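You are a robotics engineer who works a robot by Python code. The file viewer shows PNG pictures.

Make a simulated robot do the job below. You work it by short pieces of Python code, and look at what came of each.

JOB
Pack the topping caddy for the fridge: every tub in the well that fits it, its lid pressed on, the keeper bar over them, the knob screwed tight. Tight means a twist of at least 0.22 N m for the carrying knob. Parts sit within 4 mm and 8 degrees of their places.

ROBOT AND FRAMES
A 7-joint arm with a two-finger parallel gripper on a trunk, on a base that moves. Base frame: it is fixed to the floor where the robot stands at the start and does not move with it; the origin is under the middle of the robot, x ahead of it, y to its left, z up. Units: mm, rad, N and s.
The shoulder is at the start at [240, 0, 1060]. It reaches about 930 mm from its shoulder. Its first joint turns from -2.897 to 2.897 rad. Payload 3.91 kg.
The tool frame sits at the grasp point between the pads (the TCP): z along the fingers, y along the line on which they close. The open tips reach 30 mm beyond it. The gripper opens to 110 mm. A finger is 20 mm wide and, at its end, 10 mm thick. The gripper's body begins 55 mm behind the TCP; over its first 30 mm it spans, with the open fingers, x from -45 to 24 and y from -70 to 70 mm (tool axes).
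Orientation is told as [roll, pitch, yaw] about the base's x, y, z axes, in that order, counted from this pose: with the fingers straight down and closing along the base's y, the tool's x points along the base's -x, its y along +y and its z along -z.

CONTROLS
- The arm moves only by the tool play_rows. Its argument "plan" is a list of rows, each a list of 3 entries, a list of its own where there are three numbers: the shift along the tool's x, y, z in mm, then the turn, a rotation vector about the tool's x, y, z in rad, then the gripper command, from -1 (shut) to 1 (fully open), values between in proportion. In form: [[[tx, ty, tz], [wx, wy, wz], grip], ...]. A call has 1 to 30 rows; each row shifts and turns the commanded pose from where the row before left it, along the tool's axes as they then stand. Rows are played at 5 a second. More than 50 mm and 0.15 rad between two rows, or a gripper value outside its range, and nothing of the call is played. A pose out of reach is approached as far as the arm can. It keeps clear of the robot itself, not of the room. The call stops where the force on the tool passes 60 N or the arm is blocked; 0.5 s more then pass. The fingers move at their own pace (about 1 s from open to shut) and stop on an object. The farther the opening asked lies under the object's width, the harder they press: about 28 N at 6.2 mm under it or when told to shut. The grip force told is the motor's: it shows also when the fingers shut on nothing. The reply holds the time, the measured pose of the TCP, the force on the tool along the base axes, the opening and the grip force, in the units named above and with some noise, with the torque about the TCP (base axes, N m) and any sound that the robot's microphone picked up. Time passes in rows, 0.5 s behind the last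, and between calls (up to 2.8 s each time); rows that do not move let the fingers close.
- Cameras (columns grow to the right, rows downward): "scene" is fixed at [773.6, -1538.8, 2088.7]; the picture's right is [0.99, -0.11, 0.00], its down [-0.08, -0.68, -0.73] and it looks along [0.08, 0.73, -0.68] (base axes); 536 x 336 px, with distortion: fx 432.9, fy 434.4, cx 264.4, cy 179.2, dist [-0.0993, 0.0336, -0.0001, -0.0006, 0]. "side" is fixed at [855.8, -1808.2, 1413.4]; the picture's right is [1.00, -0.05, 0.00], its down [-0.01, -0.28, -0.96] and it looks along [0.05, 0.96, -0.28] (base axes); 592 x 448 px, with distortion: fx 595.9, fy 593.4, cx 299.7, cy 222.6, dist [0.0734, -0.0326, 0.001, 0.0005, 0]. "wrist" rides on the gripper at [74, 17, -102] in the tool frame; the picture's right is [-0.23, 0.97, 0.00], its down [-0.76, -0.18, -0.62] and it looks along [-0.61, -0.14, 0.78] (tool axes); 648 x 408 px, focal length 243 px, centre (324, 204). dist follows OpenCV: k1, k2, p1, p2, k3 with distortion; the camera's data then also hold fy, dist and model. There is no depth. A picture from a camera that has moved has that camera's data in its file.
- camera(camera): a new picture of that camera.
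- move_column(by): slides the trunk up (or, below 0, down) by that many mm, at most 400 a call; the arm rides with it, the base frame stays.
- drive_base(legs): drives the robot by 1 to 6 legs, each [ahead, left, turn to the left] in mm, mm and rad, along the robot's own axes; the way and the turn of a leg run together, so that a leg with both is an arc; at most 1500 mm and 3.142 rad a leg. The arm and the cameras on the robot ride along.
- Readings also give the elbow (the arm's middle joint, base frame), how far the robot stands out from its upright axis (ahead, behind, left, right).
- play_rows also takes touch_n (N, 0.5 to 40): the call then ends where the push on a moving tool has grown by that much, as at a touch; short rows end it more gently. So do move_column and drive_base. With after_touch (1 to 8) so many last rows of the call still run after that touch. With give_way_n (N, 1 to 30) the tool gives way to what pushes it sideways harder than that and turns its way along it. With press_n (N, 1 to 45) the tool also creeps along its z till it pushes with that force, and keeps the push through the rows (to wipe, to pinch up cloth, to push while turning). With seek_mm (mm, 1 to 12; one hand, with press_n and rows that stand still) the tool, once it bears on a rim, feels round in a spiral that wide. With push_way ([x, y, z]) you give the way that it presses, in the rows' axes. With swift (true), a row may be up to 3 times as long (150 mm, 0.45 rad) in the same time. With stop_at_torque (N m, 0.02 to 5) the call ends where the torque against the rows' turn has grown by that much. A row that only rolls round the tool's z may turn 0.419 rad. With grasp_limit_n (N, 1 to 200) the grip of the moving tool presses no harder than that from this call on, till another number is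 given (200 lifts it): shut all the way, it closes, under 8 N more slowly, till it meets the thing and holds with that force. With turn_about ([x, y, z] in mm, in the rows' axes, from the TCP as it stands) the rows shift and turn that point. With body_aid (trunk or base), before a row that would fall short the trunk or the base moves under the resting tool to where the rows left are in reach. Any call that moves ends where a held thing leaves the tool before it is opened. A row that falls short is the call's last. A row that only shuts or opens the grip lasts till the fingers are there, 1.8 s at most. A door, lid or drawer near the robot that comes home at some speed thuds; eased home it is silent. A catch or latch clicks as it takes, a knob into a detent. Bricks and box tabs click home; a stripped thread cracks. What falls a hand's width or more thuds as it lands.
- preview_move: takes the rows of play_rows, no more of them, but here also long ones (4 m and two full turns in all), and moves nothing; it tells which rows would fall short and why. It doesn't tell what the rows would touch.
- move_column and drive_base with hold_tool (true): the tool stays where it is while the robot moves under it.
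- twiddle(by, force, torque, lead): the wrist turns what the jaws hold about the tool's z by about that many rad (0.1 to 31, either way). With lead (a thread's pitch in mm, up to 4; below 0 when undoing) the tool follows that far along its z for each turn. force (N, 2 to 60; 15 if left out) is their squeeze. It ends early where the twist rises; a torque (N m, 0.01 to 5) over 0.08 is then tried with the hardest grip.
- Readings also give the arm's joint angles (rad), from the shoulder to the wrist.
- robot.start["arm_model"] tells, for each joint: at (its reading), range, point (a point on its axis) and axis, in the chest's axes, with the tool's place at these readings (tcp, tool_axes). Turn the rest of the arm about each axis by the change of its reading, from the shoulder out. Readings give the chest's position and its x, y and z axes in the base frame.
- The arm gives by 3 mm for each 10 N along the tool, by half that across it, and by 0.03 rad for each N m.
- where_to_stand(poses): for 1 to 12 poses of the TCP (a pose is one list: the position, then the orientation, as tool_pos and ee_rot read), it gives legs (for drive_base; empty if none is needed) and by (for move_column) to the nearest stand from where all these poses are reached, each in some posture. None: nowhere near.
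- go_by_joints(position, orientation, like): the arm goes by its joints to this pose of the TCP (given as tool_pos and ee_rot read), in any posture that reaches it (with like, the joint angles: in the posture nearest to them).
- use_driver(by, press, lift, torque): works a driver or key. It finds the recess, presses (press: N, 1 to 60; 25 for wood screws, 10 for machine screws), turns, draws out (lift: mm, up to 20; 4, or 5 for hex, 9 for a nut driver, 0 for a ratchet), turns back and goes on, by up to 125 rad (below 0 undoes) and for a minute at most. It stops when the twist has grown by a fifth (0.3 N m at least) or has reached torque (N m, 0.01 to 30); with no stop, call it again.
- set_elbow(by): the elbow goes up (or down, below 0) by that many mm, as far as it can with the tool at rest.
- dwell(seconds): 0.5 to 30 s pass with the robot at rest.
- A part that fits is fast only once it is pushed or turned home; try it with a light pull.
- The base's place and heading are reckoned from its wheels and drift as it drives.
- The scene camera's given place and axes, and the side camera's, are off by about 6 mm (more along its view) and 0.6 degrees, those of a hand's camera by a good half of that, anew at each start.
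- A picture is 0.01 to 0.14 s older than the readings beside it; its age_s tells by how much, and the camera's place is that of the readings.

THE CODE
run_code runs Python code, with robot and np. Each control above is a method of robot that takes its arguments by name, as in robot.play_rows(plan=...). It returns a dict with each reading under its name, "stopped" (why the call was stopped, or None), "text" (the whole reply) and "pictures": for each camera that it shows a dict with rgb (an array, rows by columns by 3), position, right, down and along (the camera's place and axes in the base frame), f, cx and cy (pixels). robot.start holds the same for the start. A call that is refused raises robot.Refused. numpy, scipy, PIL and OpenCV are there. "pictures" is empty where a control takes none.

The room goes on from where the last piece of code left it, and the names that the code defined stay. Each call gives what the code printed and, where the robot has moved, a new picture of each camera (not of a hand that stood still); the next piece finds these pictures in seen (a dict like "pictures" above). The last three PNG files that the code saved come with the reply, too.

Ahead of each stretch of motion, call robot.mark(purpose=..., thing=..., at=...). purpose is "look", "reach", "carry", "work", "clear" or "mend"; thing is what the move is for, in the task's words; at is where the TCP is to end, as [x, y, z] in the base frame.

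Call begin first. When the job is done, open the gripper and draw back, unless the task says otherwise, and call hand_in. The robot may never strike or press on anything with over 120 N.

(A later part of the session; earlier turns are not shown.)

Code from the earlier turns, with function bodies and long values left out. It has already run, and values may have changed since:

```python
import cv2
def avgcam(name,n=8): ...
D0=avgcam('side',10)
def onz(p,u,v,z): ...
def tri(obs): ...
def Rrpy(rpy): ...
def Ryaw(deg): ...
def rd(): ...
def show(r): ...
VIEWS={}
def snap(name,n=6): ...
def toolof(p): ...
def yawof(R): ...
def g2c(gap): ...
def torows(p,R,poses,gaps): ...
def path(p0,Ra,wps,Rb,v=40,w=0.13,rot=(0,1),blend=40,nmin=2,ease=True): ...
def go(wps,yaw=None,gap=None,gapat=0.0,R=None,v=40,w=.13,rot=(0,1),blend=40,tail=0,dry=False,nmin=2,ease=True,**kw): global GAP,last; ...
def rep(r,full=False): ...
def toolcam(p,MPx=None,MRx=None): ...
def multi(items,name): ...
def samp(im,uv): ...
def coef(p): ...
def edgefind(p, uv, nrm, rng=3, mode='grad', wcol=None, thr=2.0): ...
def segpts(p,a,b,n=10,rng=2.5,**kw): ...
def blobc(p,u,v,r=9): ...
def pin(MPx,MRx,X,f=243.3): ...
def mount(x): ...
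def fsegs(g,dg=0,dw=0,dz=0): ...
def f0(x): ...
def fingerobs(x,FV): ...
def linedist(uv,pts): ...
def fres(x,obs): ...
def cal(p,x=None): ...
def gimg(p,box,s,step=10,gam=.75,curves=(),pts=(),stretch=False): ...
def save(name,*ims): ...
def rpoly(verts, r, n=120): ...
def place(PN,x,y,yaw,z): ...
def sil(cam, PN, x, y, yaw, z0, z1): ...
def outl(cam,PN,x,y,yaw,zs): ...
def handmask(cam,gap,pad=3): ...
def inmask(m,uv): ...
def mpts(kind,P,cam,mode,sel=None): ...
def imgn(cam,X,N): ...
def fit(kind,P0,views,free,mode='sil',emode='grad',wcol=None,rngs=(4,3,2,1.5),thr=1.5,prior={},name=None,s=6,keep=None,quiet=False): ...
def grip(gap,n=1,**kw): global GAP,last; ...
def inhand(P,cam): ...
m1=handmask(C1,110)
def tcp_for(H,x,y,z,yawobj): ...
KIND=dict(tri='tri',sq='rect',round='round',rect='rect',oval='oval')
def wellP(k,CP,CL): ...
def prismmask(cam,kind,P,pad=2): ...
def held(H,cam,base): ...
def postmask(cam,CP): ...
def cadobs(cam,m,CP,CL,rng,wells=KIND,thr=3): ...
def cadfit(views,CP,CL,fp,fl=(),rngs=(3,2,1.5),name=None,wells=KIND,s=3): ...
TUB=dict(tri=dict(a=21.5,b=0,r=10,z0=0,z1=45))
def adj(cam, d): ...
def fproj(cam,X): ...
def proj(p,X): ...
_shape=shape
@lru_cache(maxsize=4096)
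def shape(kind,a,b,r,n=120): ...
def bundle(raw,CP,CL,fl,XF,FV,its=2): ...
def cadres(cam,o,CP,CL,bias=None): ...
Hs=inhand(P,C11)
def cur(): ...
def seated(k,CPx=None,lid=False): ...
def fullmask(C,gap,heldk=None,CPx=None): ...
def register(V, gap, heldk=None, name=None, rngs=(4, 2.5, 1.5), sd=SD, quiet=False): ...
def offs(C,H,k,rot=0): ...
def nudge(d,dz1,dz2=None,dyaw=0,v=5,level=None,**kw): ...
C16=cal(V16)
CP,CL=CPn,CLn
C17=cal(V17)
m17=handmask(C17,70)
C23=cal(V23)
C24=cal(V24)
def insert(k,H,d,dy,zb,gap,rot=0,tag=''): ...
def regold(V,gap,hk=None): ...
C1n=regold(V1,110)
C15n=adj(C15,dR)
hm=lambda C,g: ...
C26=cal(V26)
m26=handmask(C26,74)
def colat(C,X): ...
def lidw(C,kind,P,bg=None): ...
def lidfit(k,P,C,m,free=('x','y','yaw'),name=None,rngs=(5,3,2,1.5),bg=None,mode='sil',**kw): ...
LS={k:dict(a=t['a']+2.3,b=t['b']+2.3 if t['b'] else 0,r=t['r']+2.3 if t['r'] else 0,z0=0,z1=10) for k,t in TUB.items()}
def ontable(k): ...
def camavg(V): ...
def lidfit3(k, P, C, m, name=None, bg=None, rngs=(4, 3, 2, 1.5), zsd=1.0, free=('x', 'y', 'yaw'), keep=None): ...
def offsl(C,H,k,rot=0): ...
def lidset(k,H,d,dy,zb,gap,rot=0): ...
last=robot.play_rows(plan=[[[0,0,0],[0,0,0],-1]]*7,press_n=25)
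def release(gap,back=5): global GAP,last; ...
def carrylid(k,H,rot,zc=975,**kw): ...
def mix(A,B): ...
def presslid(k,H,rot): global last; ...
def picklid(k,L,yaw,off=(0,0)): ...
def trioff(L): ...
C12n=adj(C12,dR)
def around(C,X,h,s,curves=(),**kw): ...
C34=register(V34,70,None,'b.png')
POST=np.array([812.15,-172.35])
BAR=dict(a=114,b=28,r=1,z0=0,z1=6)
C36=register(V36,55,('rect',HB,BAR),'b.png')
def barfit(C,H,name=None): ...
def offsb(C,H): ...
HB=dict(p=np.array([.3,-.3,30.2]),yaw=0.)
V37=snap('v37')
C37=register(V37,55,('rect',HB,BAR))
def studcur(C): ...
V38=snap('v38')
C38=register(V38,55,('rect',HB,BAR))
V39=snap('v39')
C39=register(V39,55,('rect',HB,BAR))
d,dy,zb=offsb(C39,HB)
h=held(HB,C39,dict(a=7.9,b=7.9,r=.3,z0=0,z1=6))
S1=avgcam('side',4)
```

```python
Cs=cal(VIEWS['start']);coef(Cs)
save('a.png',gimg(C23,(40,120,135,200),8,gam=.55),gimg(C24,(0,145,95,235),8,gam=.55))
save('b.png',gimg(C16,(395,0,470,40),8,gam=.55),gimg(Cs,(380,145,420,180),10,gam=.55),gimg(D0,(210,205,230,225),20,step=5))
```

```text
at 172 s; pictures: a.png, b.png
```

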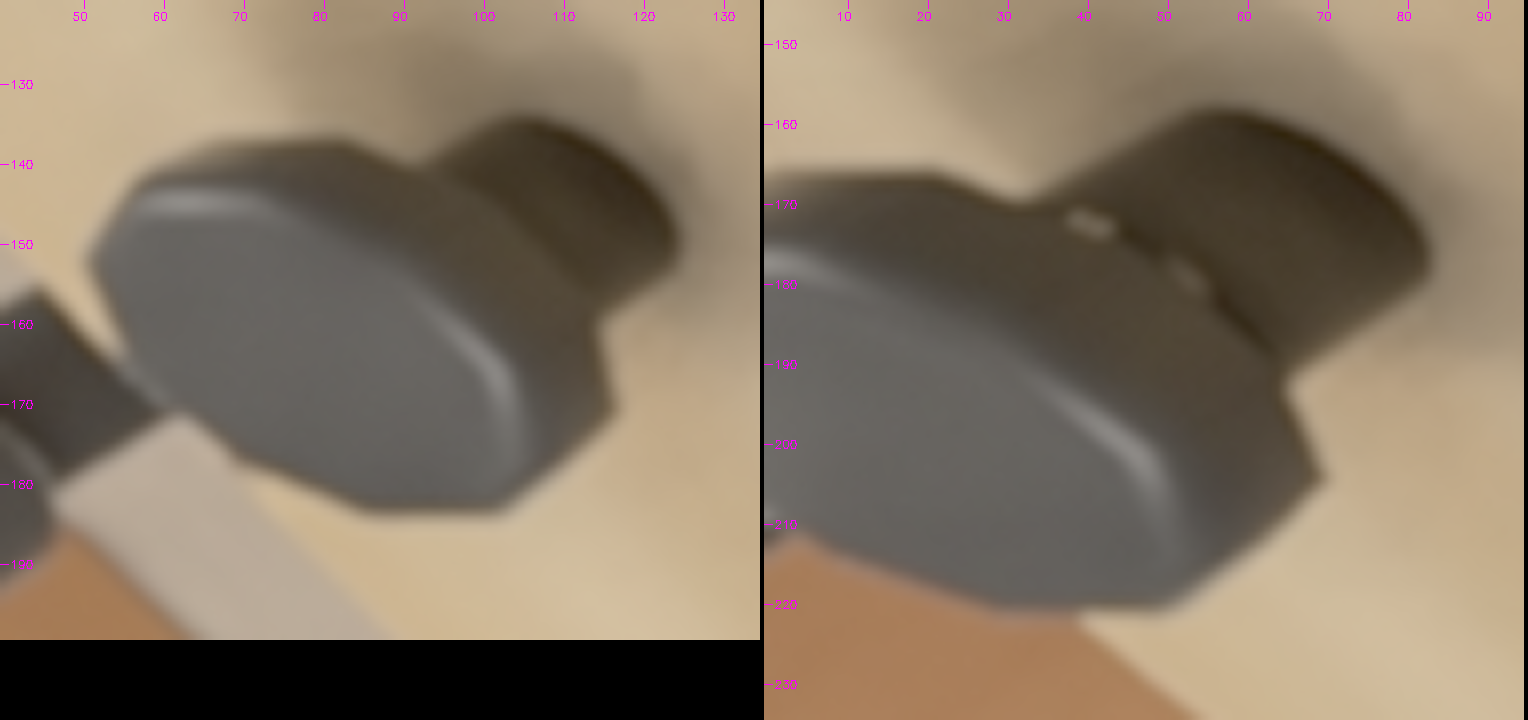

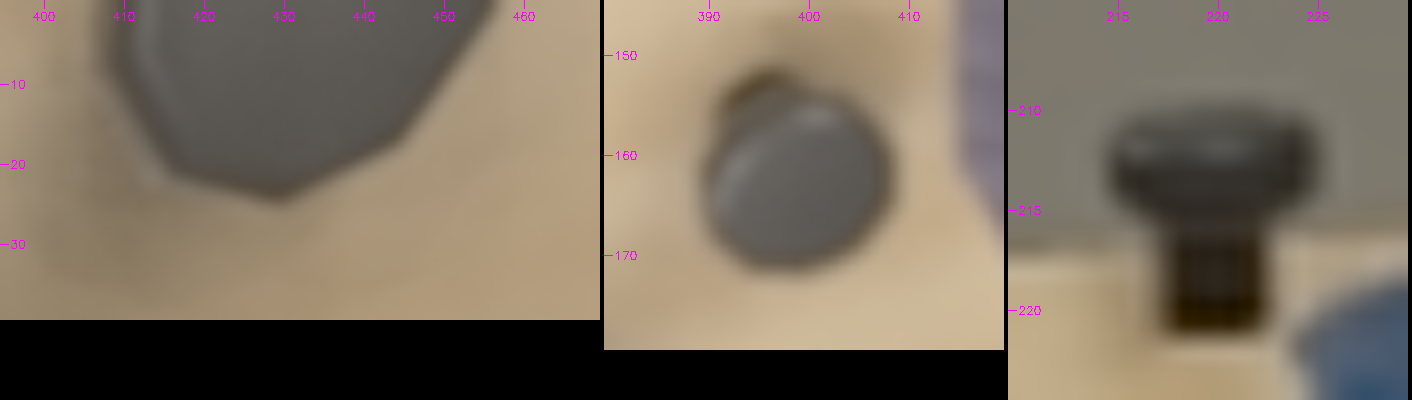

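```python
_shape0=_shape
def _shape(kind,a,b,r,n=120):
    if kind.startswith('poly'):
        N=int(kind[4:]);Rr=(a-r)/np.cos(np.pi/N);t=(np.arange(N)+.5)*2*np.pi/N;V=np.c_[Rr*np.cos(t),Rr*np.sin(t)]
        P=[];Nn=[]
        for i in range(N):
            A,B=V[i-1],V[i];nn=(A+B)/np.linalg.norm(A+B)
            for s in np.linspace(.15,.85,8):P.append(A+s*(B-A)+r*nn);Nn.append(nn)
        return np.array(P),np.array(Nn)
    return _shape0(kind,a,b,r,n)
shape.cache_clear()
print(tri([(C23,77.5,163.5),(Cs,399.2,163),(C16,432,-2)]),onz(C23,111.5,146,839.5),onz(C24,65,172,839.5))
mk23=np.zeros((408,648),bool);mk23[150:180,40:66]=1
STEM=fit('round',dict(x=678,y=266,yaw=0,a=9,b=0,r=0,z0=839.5,z1=858),[(C23,None),(C24,None)],['x','y','a'],wcol=(1,1,1),rngs=(8,6,4,2),keep=lambda X,N,sel,cam:sel,thr=8,name='a.png')
best=[]
for N in (8,10,12):
  for y0 in np.linspace(0,360/N,4,endpoint=False):
    P=fit('poly%d'%N,dict(x=STEM['x'],y=STEM['y'],yaw=y0,a=17.5,b=0,r=0,z0=860,z1=873),[(C23,mk23),(C24,None),(C16,None),(Cs,None)],['x','y','yaw','a','z0','z1'],wcol=(1,1,1),rngs=(5,4,3,2),thr=10)
    best.append(P)
```

```text
(array([678.93764622, 256.05773303, 876.3325246 ]), [array([4.5, 4. ]), array([ 1.5, -1. ]), array([ 0.5, -0. ])]) [676.40229388 256.54662571 839.5       ] [675.45887842 258.07825809 839.5       ]
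round {'x': 676.65, 'y': 258.83, 'yaw': 0.0, 'a': 10.68, 'b': 0.0, 'r': 0.0, 'z0': 839.5, 'z1': 858.0} n 104 med 0.2
poly8 {'x': 676.66, 'y': 257.52, 'yaw': 1.47, 'a': 18.12, 'b': 0.0, 'r': 0.0, 'z0': 864.35, 'z1': 874.03} n 116 med 0.46
poly8 {'x': 676.38, 'y': 257.57, 'yaw': 10.63, 'a': 18.6, 'b': 0.0, 'r': 0.0, 'z0': 864.49, 'z1': 873.52} n 116 med 0.49
poly8 {'x': 676.39, 'y': 257.67, 'yaw': 22.84, 'a': 18.63, 'b': 0.0, 'r': 0.0, 'z0': 864.44, 'z1': 873.8} n 117 med 0.41
poly8 {'x': 676.7, 'y': 257.44, 'yaw': 32.0, 'a': 18.49, 'b': 0.0, 'r': 0.0, 'z0': 864.4, 'z1': 873.98} n 124 med 0.48
poly10 {'x': 676.29, 'y': 257.87, 'yaw': 2.29, 'a': 18.75, 'b': 0.0, 'r': 0.0, 'z0': 864.13, 'z1': 873.83} n 147 med 0.59
poly10 {'x': 676.78, 'y': 257.46, 'yaw': 17.28, 'a': 18.3, 'b': 0.0, 'r': 0.0, 'z0': 864.49, 'z1': 874.08} n 155 med 0.34
poly10 {'x': 676.78, 'y': 257.47, 'yaw': 17.25, 'a': 18.3, 'b': 0.0, 'r': 0.0, 'z0': 864.51, 'z1': 874.08} n 156 med 0.35
poly10 {'x': 676.77, 'y': 257.45, 'yaw': 17.27, 'a': 18.32, 'b': 0.0, 'r': 0.0, 'z0': 864.51, 'z1': 874.05} n 153 med 0.33
poly12 {'x': 676.82, 'y': 257.45, 'yaw': 4.47, 'a': 18.34, 'b': 0.0, 'r': 0.0, 'z0': 864.45, 'z1': 874.2} n 180 med 0.42
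poly12 {'x': 676.81, 'y': 257.43, 'yaw': 5.79, 'a': 18.35, 'b': 0.0, 'r': 0.0, 'z0': 864.45, 'z1': 874.15} n 178 med 0.39
poly12 {'x': 676.6, 'y': 257.44, 'yaw': 11.69, 'a': 18.57, 'b': 0.0, 'r': 0.0, 'z0': 864.56, 'z1': 873.77} n 172 med 0.4
poly12 {'x': 676.58, 'y': 257.46, 'yaw': 25.23, 'a': 18.63, 'b': 0.0, 'r': 0.0, 'z0': 864.49, 'z1': 873.84} n 180 med 0.47
at 172 s; pictures: a.png
```

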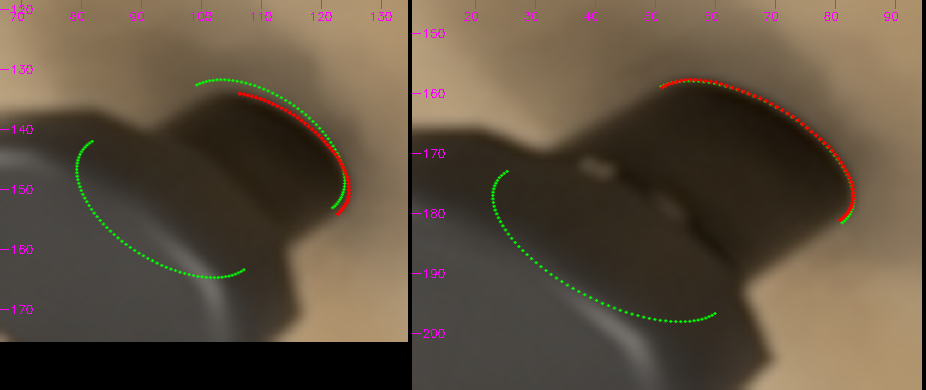

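```python
KN=best[6]
p,R=cur()
robot.mark(purpose='clear',thing='keeper bar',at=(p+[0,0,45]).round().tolist())
grip(64)
go(p+[0,0,42],R=R,v=22)
V40=snap('v40');C40=register(V40,64,('rect',dict(p=np.array([0,0,72.5]),yaw=0),BAR))
HB2=fit('rect',dict(x=POST[0],y=POST[1],yaw=CP['yaw']-90,a=114,b=28,r=1,z0=895.5,z1=901.5),[(C40,handmask(C40,64))],['x','yaw','z1'],mode='top',rngs=(3,2),name='a.png',s=3,thr=3,keep=lambda X,N,sel,cam:np.abs(N[:,0])>.9,prior={'z1':(901.5,2)})
```

```text
TCP [ 812.3 -172.5  926.9] rpy [  0.21   0.28 -83.48] | read [812.0, -171.7, 928.5] F [-0.7, -0.6, -1.1] T [0.01, 0.03, 0.02] gap 64.2 gf 0.1 stopped None
    mean force: [0.2, -0.27, -0.1] ; joint angles: [1.527, 1.744, -1.461, 2.217, -1.363, 1.548, -0.974] ; elbow: [516.2, -385.4, 1132.9] ; joints allow a turn about the tool's z of: [2.269, -1.92] | chest z 1065.1
TCP [ 810.7 -174.6  971.1] rpy [  0.2    0.25 -83.44] | read [811.3, -172.2, 970.5] F [0.8, 0.1, 0.8] T [0.01, -0.02, -0.05] gap 64.2 gf 0.1 stopped None
    joint angles: [1.536, 1.791, -1.363, 2.185, -1.269, 1.602, -0.991] ; elbow: [513.0, -379.6, 1153.5] ; joints allow a turn about the tool's z of: [1.222, -2.094] | chest z 1065.1
register [ 0.87  0.83 -0.37  0.05 -0.06 -0.01] {'tri': 24, 'round': 5} med 0.17
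rect {'x': 812.65, 'y': -172.35, 'yaw': -83.31, 'a': 114.0, 'b': 28.0, 'r': 1.0, 'z0': 895.5, 'z1': 904.88} n 34 med 0.23
at 174 s; pictures: scene, wrist, side, a.png
```

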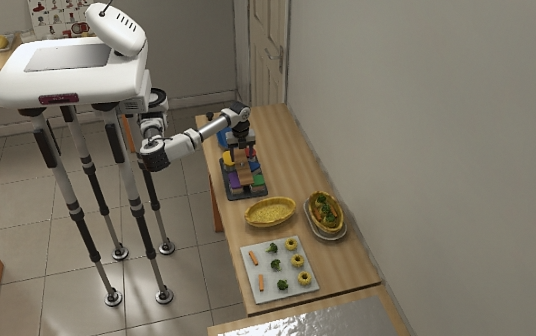

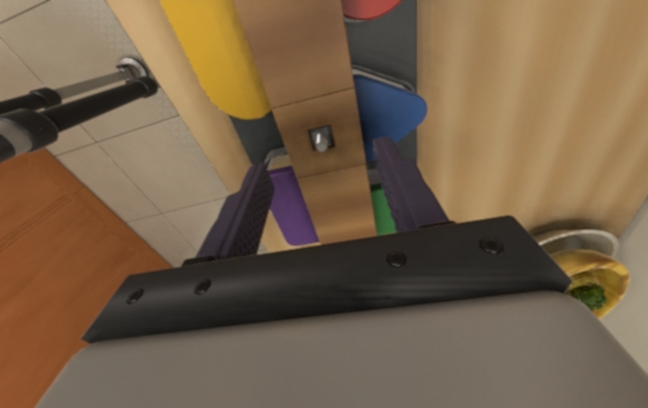

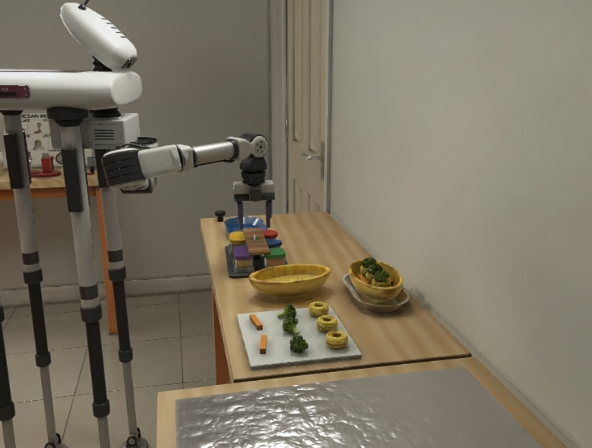

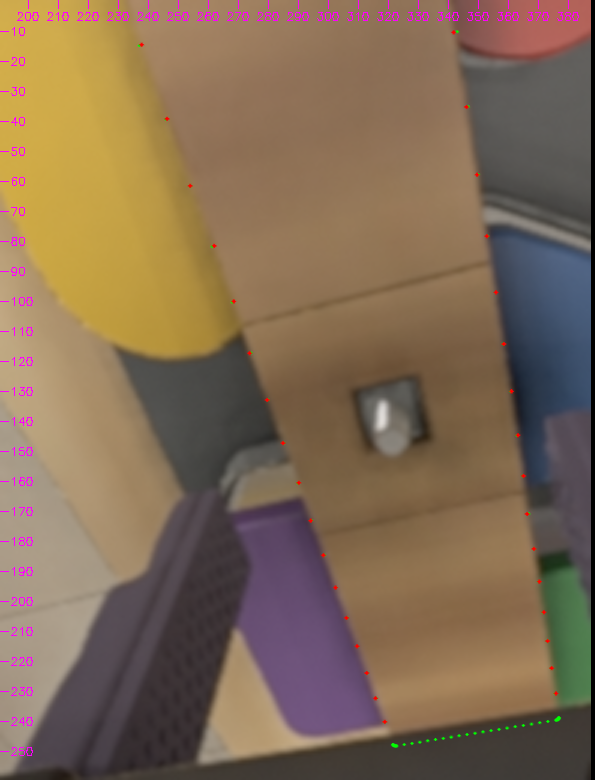

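```python
robot.mark(purpose='reach',thing='knob',at=[677,257.5,880])
go([[700,235,972],[676.8,257.5,922]],yaw=-36.7,gap=56,v=42,rot=(0,.85),blend=45,dry=True)
go([[700,235,972],[676.8,257.5,922]],yaw=-36.7,gap=56,v=42,rot=(0,.85),blend=45)
V41=snap('v41');coef(V41);C41=camavg(V41);m41=handmask(C41,56)
KN2=fit('poly10',KN,[(C41,m41)],['x','y','yaw','a'],wcol=(1,1,1),rngs=(5,4,3,2),thr=8,name='a.png',s=10)
```

```text
14 rows
every row is in reach
TCP [676.3 255.9 920.1] rpy [-3.000e-02 -6.000e-02 -3.649e+01] | read [676.5, 256.8, 920.1] F [-0.6, 0.1, 0.0] T [-0.03, 0.01, -0.02] gap 56.1 gf 0.1 stopped None
    joint angles: [0.257, 1.888, -1.538, 2.281, -1.306, 1.389, -0.483] ; elbow: [802.9, -77.2, 1179.0] ; joints allow a turn about the tool's z of: [3.491, -2.443] | chest z 1066.4
poly10 {'x': 675.61, 'y': 257.86, 'yaw': 16.97, 'a': 18.31, 'b': 0.0, 'r': 0.0, 'z0': 864.51, 'z1': 874.08} n 79 med 0.09
at 177 s; pictures: scene, wrist, side, a.png
```

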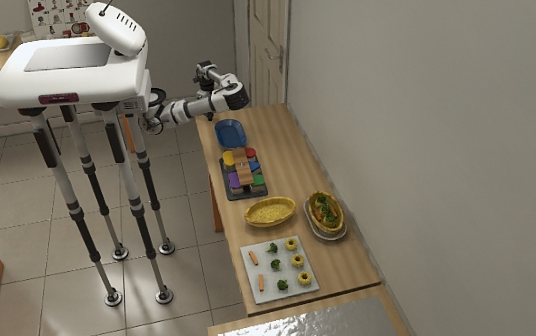

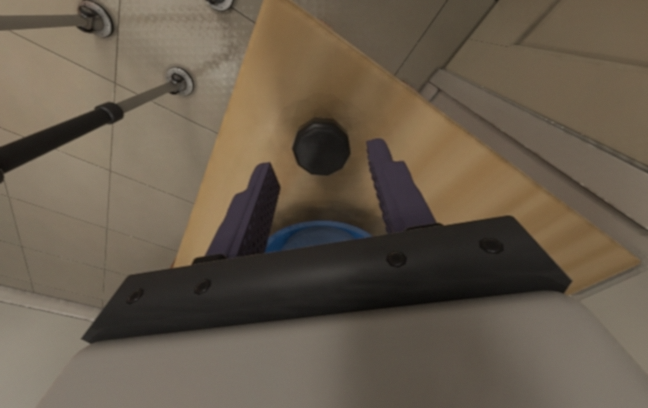

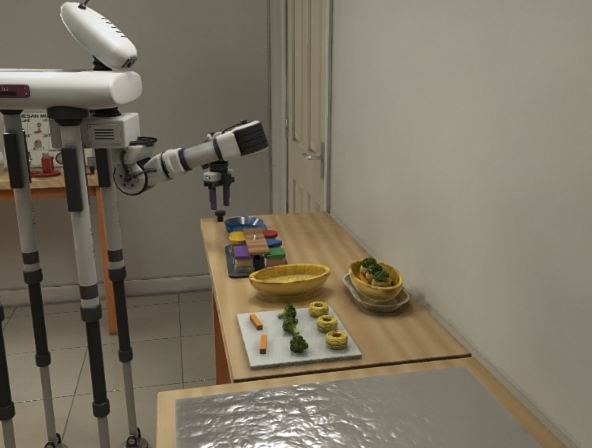

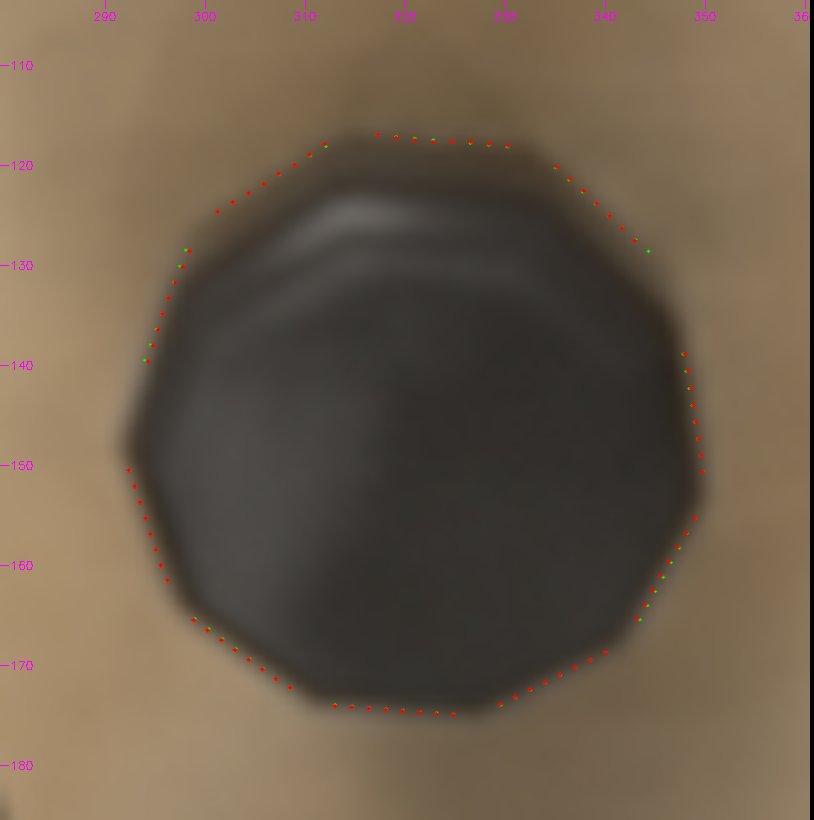

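```python
go([675.7,257.7,880],yaw=-37,v=16)
V42=snap('v42');coef(V42);C42=camavg(V42);m42=handmask(C42,56)
KN3=fit('poly10',KN2,[(C42,m42)],['x','y','yaw'],wcol=(1,1,1),rngs=(5,4,3,2),thr=8);print(inhand(KN3,C42))
fit('poly10',KN2,[(C42,m42),(C41,m41)],['x','y','yaw','a','z0','z1'],wcol=(1,1,1),rngs=(3,2),thr=8)
grip(0)
V43=snap('v43');coef(V43);C43=camavg(V43);m43=handmask(C43,35,1)
KN4=fit('poly10',KN3,[(C43,m43)],['x','y','yaw'],wcol=(1,1,1),rngs=(3,2),thr=8,name='a.png',s=9);print(inhand(KN4,C43))
```

```text
TCP [676.  256.  881.5] rpy [  0.1    0.06 -36.99] | read [675.7, 257.4, 881.5] F [-0.1, -0.4, -0.1] T [0.0, -0.03, 0.04] gap 56.1 gf 0.0 stopped None
    joint angles: [0.236, 1.855, -1.618, 2.293, -1.386, 1.347, -0.452] ; elbow: [806.9, -75.4, 1159.9] ; joints allow a turn about the tool's z of: [3.491, -2.443] | chest z 1059.4
poly10 {'x': 675.87, 'y': 258.0, 'yaw': 17.86, 'a': 18.31, 'b': 0.0, 'r': 0.0, 'z0': 864.51, 'z1': 874.08} n 80 med 0.16
{'p': array([ 0.72744053,  1.03813797, 16.98898205]), 'yaw': np.float64(54.79897750797011)}
poly10 {'x': 675.72, 'y': 257.91, 'yaw': 16.93, 'a': 18.3, 'b': 0.0, 'r': 0.0, 'z0': 864.61, 'z1': 873.98} n 159 med 0.18
TCP [676.1 256.4 881.6] rpy [  0.1    0.07 -36.98] | read [675.8, 257.8, 881.6] F [-0.1, 0.2, 0.6] T [0.03, -0.02, 0.01] gap 38.3 gf 27.4 stopped None
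    mean force: [-0.03, 0.33, 0.18] ; joint angles: [0.236, 1.855, -1.616, 2.292, -1.384, 1.349, -0.452] ; elbow: [803.5, -70.5, 1156.9] ; joints allow a turn about the tool's z of: [3.491, -2.443] | chest z 1059.4
poly10 {'x': 675.44, 'y': 257.53, 'yaw': 17.32, 'a': 18.31, 'b': 0.0, 'r': 0.0, 'z0': 864.51, 'z1': 874.08} n 54 med 0.24
{'p': array([ 0.62811031,  0.01752846, 17.08362993]), 'yaw': np.float64(54.26073747604747)}
at 179 s; pictures: scene, wrist, side, a.png
```

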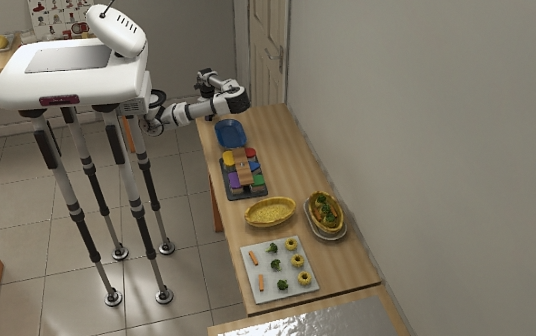

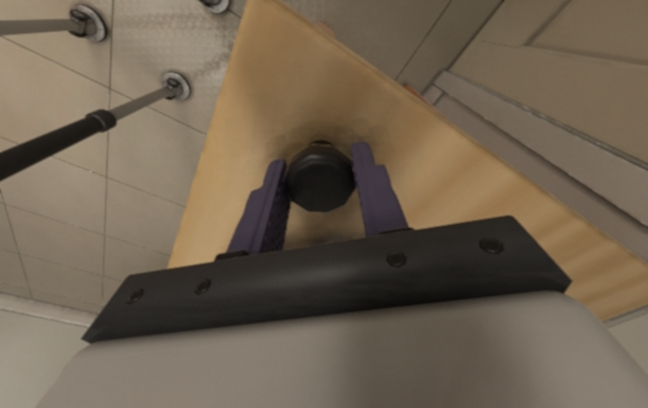

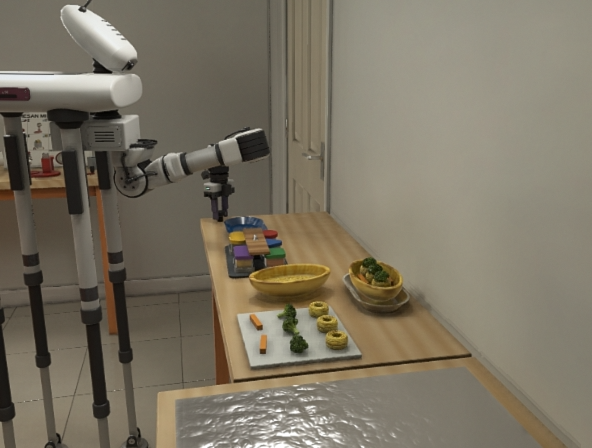

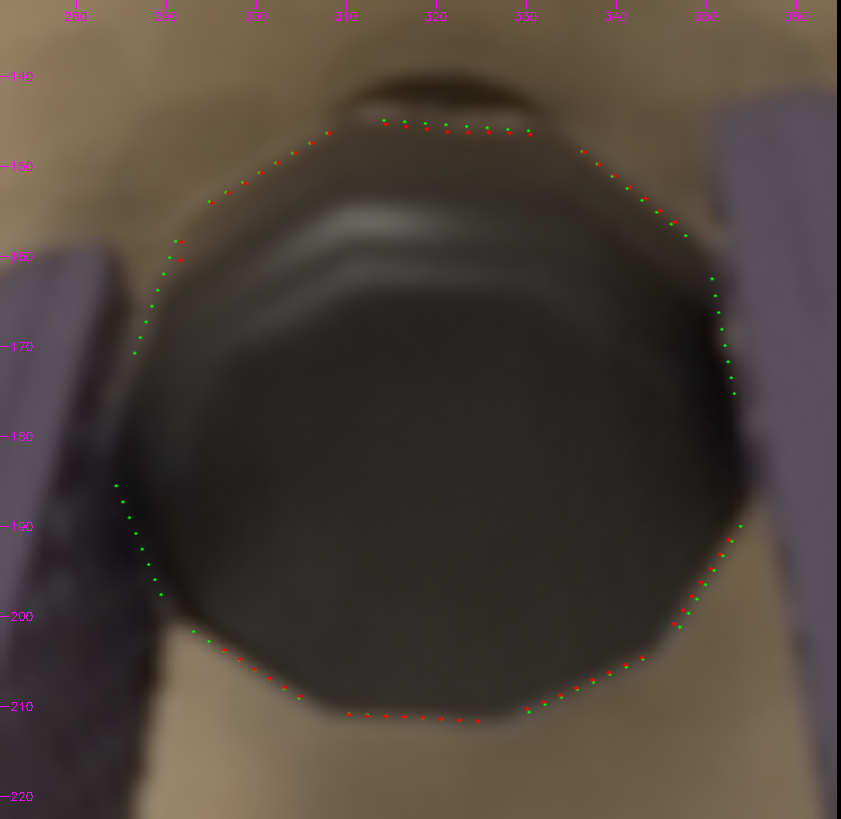

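```python
HK=dict(p=np.array([.6,0,42.1]),yaw=0)
p,R=cur()
for y0 in (15,25):
    T,yt=tcp_for(HK,*POST,904,y0)
    poses=[(np.array([p[0],p[1],980]),R),(np.array([750,50,980]),Ryaw(-10)),(np.r_[T[:2],980],Ryaw(y0)),(T,Ryaw(y0))]
    rows=torows(p,R,poses,[0]*4)+[[[0,0,0],[0,0,.3],-1]]*19
    print(y0,robot.preview_move(plan=rows)['text'])
```

```text
15 every row is in reach
25 every row is in reach
at 179 s; pictures: scene, wrist, side
```

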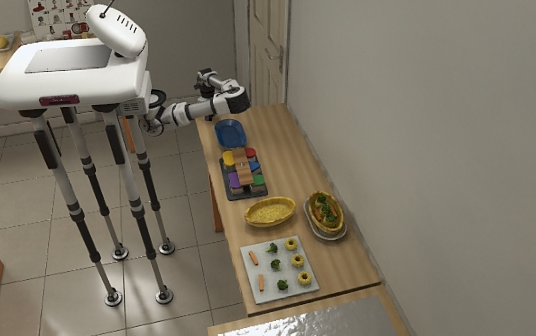

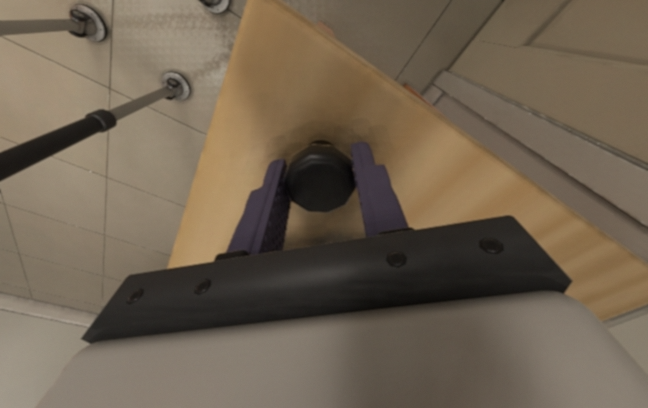

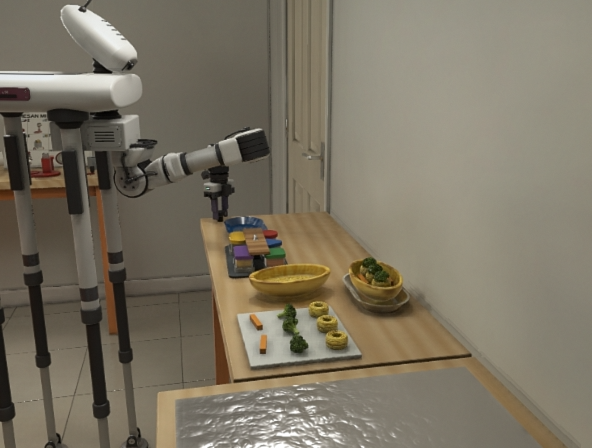

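```python
KNOB=dict(a=20,b=0,r=0,z0=0,z1=36)
T,yt=tcp_for(HK,*POST,928,20);print(T,yt)
robot.mark(purpose='carry',thing='knob',at=(T-[0,0,22]).round().tolist())
p,R=cur()
go([p+[3,-6,108],[T[0],T[1],990],T],yaw=yt,v=42,rot=(.15,.9),blend=35,tail=1)
V44=snap('v44')
_fullmask=fullmask
def fullmask(C,gap,heldk=None,CPx=None):
    m=_fullmask(C,gap,heldk,CPx)
    X=place(shape('rect',114,28.5,1),*POST,CP['yaw']+90,901.5)[0];X=np.vstack([X,X-[0,0,6]]);X=X[(X-C['position'])@C['along']>15]
    mm=np.zeros((408,648),np.uint8);cv2.fillConvexPoly(mm,cv2.convexHull(np.clip(proj(C,X),-3000,3000).round().astype(np.int32)),1)
    return m|(cv2.dilate(mm,np.ones((5,5),np.uint8))>0)
C44=register(V44,38,('round',HK,KNOB),'b.png')
def offsk(C):
    h=held(HK,C,KNOB);d=POST-[h['x'],h['y']];print('to go',d.round(2),'bottom z',round(h['z0'],1),'rpy',yawof(C['tR']).round(2));return d,h['z0']
d,zb=offsk(C44)
save('a.png',gimg(C44,(270,105,370,220),8,gam=.6,curves=studcur(C44)+outl(C44,shape('rect',7.9,7.9,.3),*POST,CP['yaw'],(901.5,))))
```

```text
[ 812.71381557 -172.14478791  970.1       ] 20
TCP [ 810.8 -170.7  968.8] rpy [ 0.23  0.19 19.72] | read [811.6, -170.1, 968.3] F [-0.2, 0.6, -0.4] T [0.01, -0.01, 0.03] gap 38.3 gf 28.1 stopped None
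    joint angles: [1.503, 1.703, -1.306, 2.182, -1.304, 1.71, -2.754] ; elbow: [524.5, -381.9, 1115.0] ; joints allow a turn about the tool's z of: [2.094, -0.175] | chest z 1057.6
register [-0.33 -0.11  0.4  -0.02  0.03  0.17] {'rect': 25, 'oval': 43} med 0.23
to go [ 2.49 -1.43] bottom z 927.1 rpy [ 0.22  0.23 19.89]
at 183 s; pictures: scene, wrist, side, b.png, a.png
```

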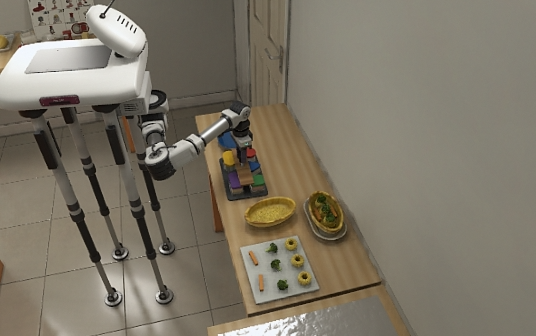

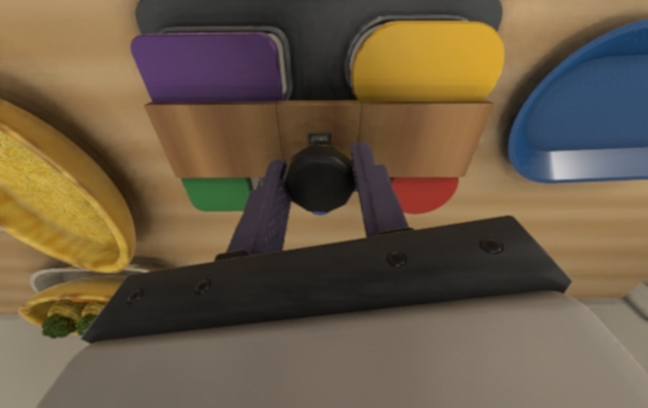

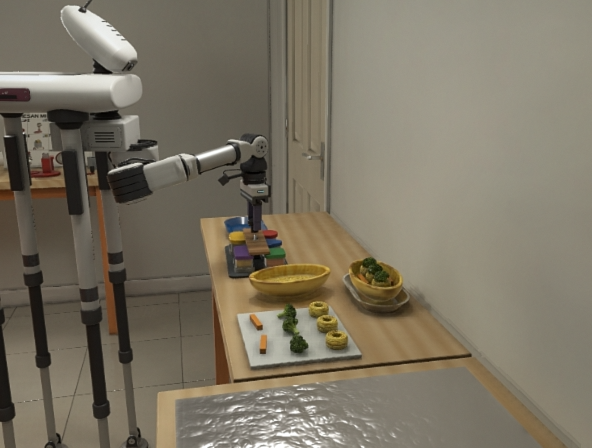

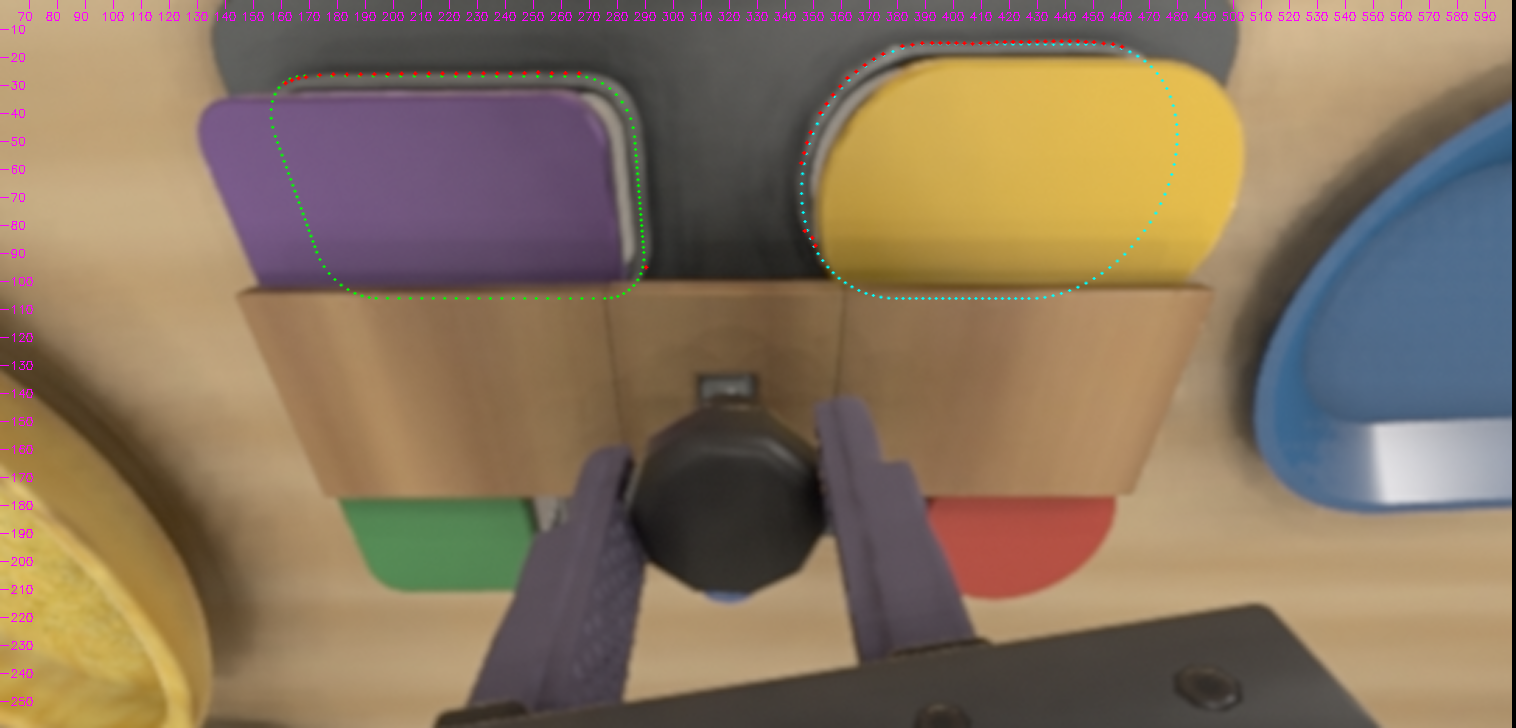

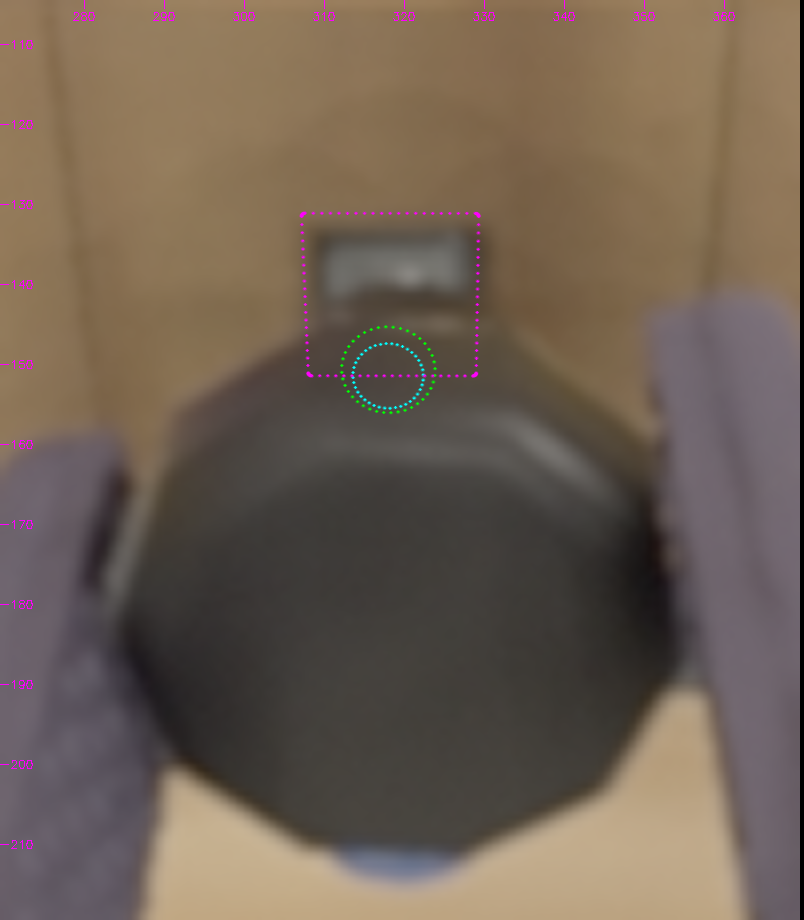

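```python
B0=dict(x=950,y=-136.3,yaw=102.3,a=114,b=28.3,r=.3,z0=839.5,z1=845.5)
vs=[(C12n,handmask(C12n,50)|prismmask(C12n,'rect',held(Hs,C12n,TUB['sq']))),(C15n,handmask(C15n,76)),(C1n,m1),(C34,handmask(C34,70)),(C26,m26),(C17,m17)]
B1=fit('rect',B0,vs,['x','y','yaw','a','b','z1'],mode='top',wcol=None,rngs=(2,1.5,1),thr=3,keep=lambda X,N,sel,cam:(((cam['position']-X)*N).sum(1)<0)&((X-cam['position'])@cam['along']>60))
m=handmask(C44,38)|prismmask(C44,'round',held(HK,C44,KNOB))
B2=fit('rect',dict(B1,x=POST[0],y=POST[1],yaw=CP['yaw']+90,z0=896,z1=902.5),[(C44,m)],['x','y','yaw','z1'],mode='top',rngs=(3,2,1.5),thr=3,name='a.png',s=4)
for k in ('rect','oval'):
    P=seated(k);P.update(a=LS[k]['a'],b=LS[k]['b'],r=LS[k]['r'],z0=883.5,z1=893.5)
    mm=handmask(C44,38);mm[97:]=True
    fit(KIND[k],P,[(C44,mm)],['x','y','z1'],mode='top',wcol=lidw(C44,KIND[k],dict(P,x=P['x']-10,a=20,b=8,r=3),bg=(1,1,1)),rngs=(3,2,1.5));print({a:round(b,1) for a,b in P.items()})
S1=avgcam('side',6);save('c.png',gimg(S1,(215,200,305,285),10))
```

```text
rect {'x': 950.0, 'y': -135.63, 'yaw': 102.46, 'a': 113.68, 'b': 27.64, 'r': 0.3, 'z0': 839.5, 'z1': 847.1} n 207 med 0.23
rect {'x': 811.84, 'y': -171.68, 'yaw': 96.85, 'a': 113.68, 'b': 27.64, 'r': 0.3, 'z0': 896.0, 'z1': 905.87} n 107 med 0.22
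rect {'x': 779.95, 'y': -245.4, 'yaw': 96.57, 'a': 44.6, 'b': 24.7, 'r': 10.7, 'z0': 883.5, 'z1': 896.0} n 65 med 0.13
{'x': np.float64(780.7), 'y': np.float64(-246.4), 'yaw': np.float64(96.6), 'a': 44.6, 'b': 24.7, 'r': 10.7, 'z0': 883.5, 'z1': 893.5}
oval {'x': 761.43, 'y': -108.72, 'yaw': 96.57, 'a': 47.6, 'b': 27.8, 'r': 0.0, 'z0': 883.5, 'z1': 895.71} n 71 med 0.23
{'x': np.float64(761.4), 'y': np.float64(-107.7), 'yaw': np.float64(96.6), 'a': 47.6, 'b': 27.8, 'r': 0, 'z0': 883.5, 'z1': 893.5}
at 183 s; pictures: a.png, c.png
```

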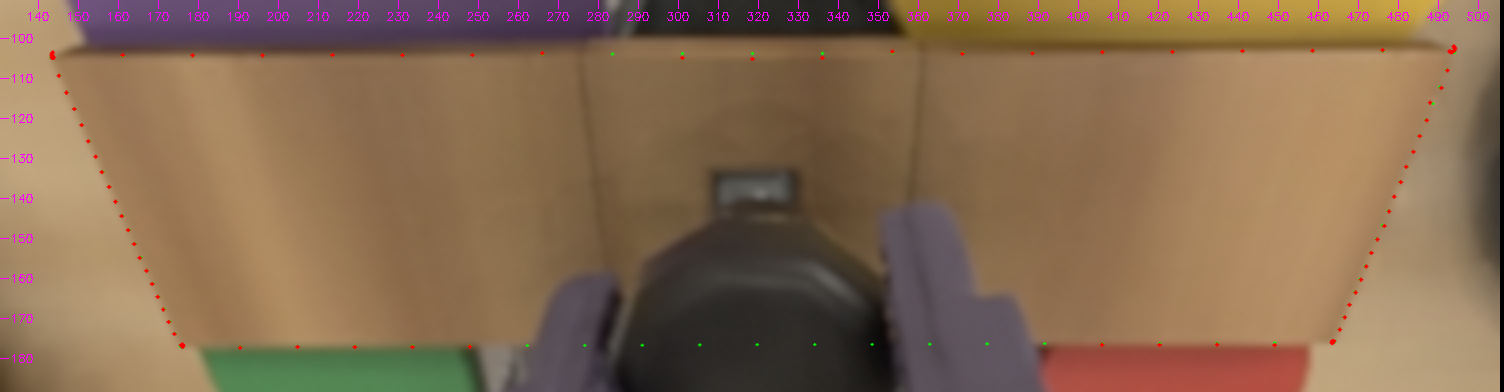

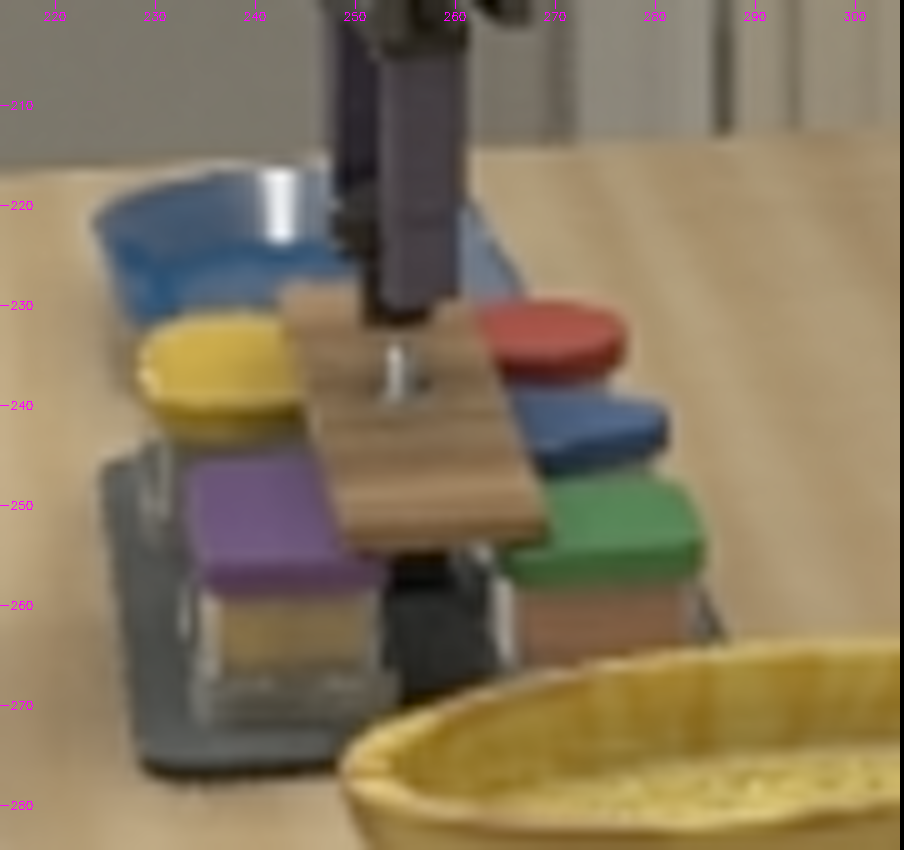

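```python
def knobcheck(tag,name=None):
    V=snap(tag);C=register(V,38,('round',HK,KNOB));m=handmask(C,38)|prismmask(C,'round',held(HK,C,KNOB))
    B=fit('rect',dict(B2),[(C,m)],['x','y','yaw','z1'],mode='top',rngs=(4,3,2,1.5),thr=3,name=name,s=4,keep=lambda X,N,sel,cam:(X-cam['position'])@cam['along']>40)
    h=held(HK,C,KNOB);d=np.array([B['x']-h['x'],B['y']-h['y']]);print('to bar centre',d.round(2),'knob foot over bar',round(h['z0']-B['z1'],1));d2,zb=offsk(C)
    return (d+d2)/2,zb,C
nudge([2.3,-1.0],-3,-6,0,level=yawof(C44['tR']),v=4,touch_n=3)
d,zb,C=knobcheck('k1')
if not last['stopped'] and np.linalg.norm(d)<2.2:
    nudge(d,-1,901-zb,0,v=3,touch_n=5)
    d,zb,C=knobcheck('k2','a.png')
S1=avgcam('side',6);save('c.png',gimg(S1,(215,200,305,285),10))
```

```text
TCP [ 815.  -172.   962.1] rpy [-0.08 -0.33 19.75] | read [814.6, -170.8, 961.4] F [0.4, 0.0, -0.1] T [-0.04, -0.02, 0.03] gap 38.3 gf 27.8 stopped None
    joint angles: [1.501, 1.695, -1.319, 2.183, -1.326, 1.698, -2.758] ; elbow: [527.5, -382.6, 1112.8] ; joints allow a turn about the tool's z of: [2.269, -0.175] | chest z 1057.6
register [-1.14  0.2   0.2   0.    0.08  0.14] {'rect': 23, 'oval': 40} med 0.15
rect {'x': 811.79, 'y': -171.58, 'yaw': 96.85, 'a': 113.68, 'b': 27.64, 'r': 0.3, 'z0': 896.0, 'z1': 905.25} n 109 med 0.25
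to bar centre [-1.73  0.34] knob foot over bar 14.9
to go [-1.37 -0.43] bottom z 920.2 rpy [-0.05 -0.26 19.89]
TCP [ 812.2 -171.9  950.5] rpy [-0.07 -0.18 19.82] | read [811.7, -171.9, 952.5] F [-0.8, 0.2, 1.1] T [-0.04, 0.04, -0.02] gap 38.3 gf 28.2 stopped stopped in row 6: the force on the tool changed by as much as was asked; the commanded pose now lies on the row's line, as far along as the tool got
    joint angles: [1.506, 1.682, -1.34, 2.197, -1.347, 1.688, -2.754] ; elbow: [522.3, -385.6, 1105.5] ; joints allow a turn about the tool's z of: [2.443, -0.175] ; stopped in row 6: the force on the tool changed by as much as was asked; the commanded pose now lies on the row's line, as far along as the tool got | chest z 1057.6
register [-0.06  0.13  0.21  0.01  0.01  0.05] {'rect': 18, 'oval': 44} med 0.11
rect {'x': 811.78, 'y': -171.27, 'yaw': 96.84, 'a': 113.68, 'b': 27.64, 'r': 0.3, 'z0': 896.0, 'z1': 903.92} n 108 med 0.26
to bar centre [0.12 0.73] knob foot over bar 4.7
to go [ 0.49 -0.35] bottom z 908.7 rpy [-0.05 -0.17 19.86]
at 186 s; pictures: scene, wrist, side, a.png, c.png
```

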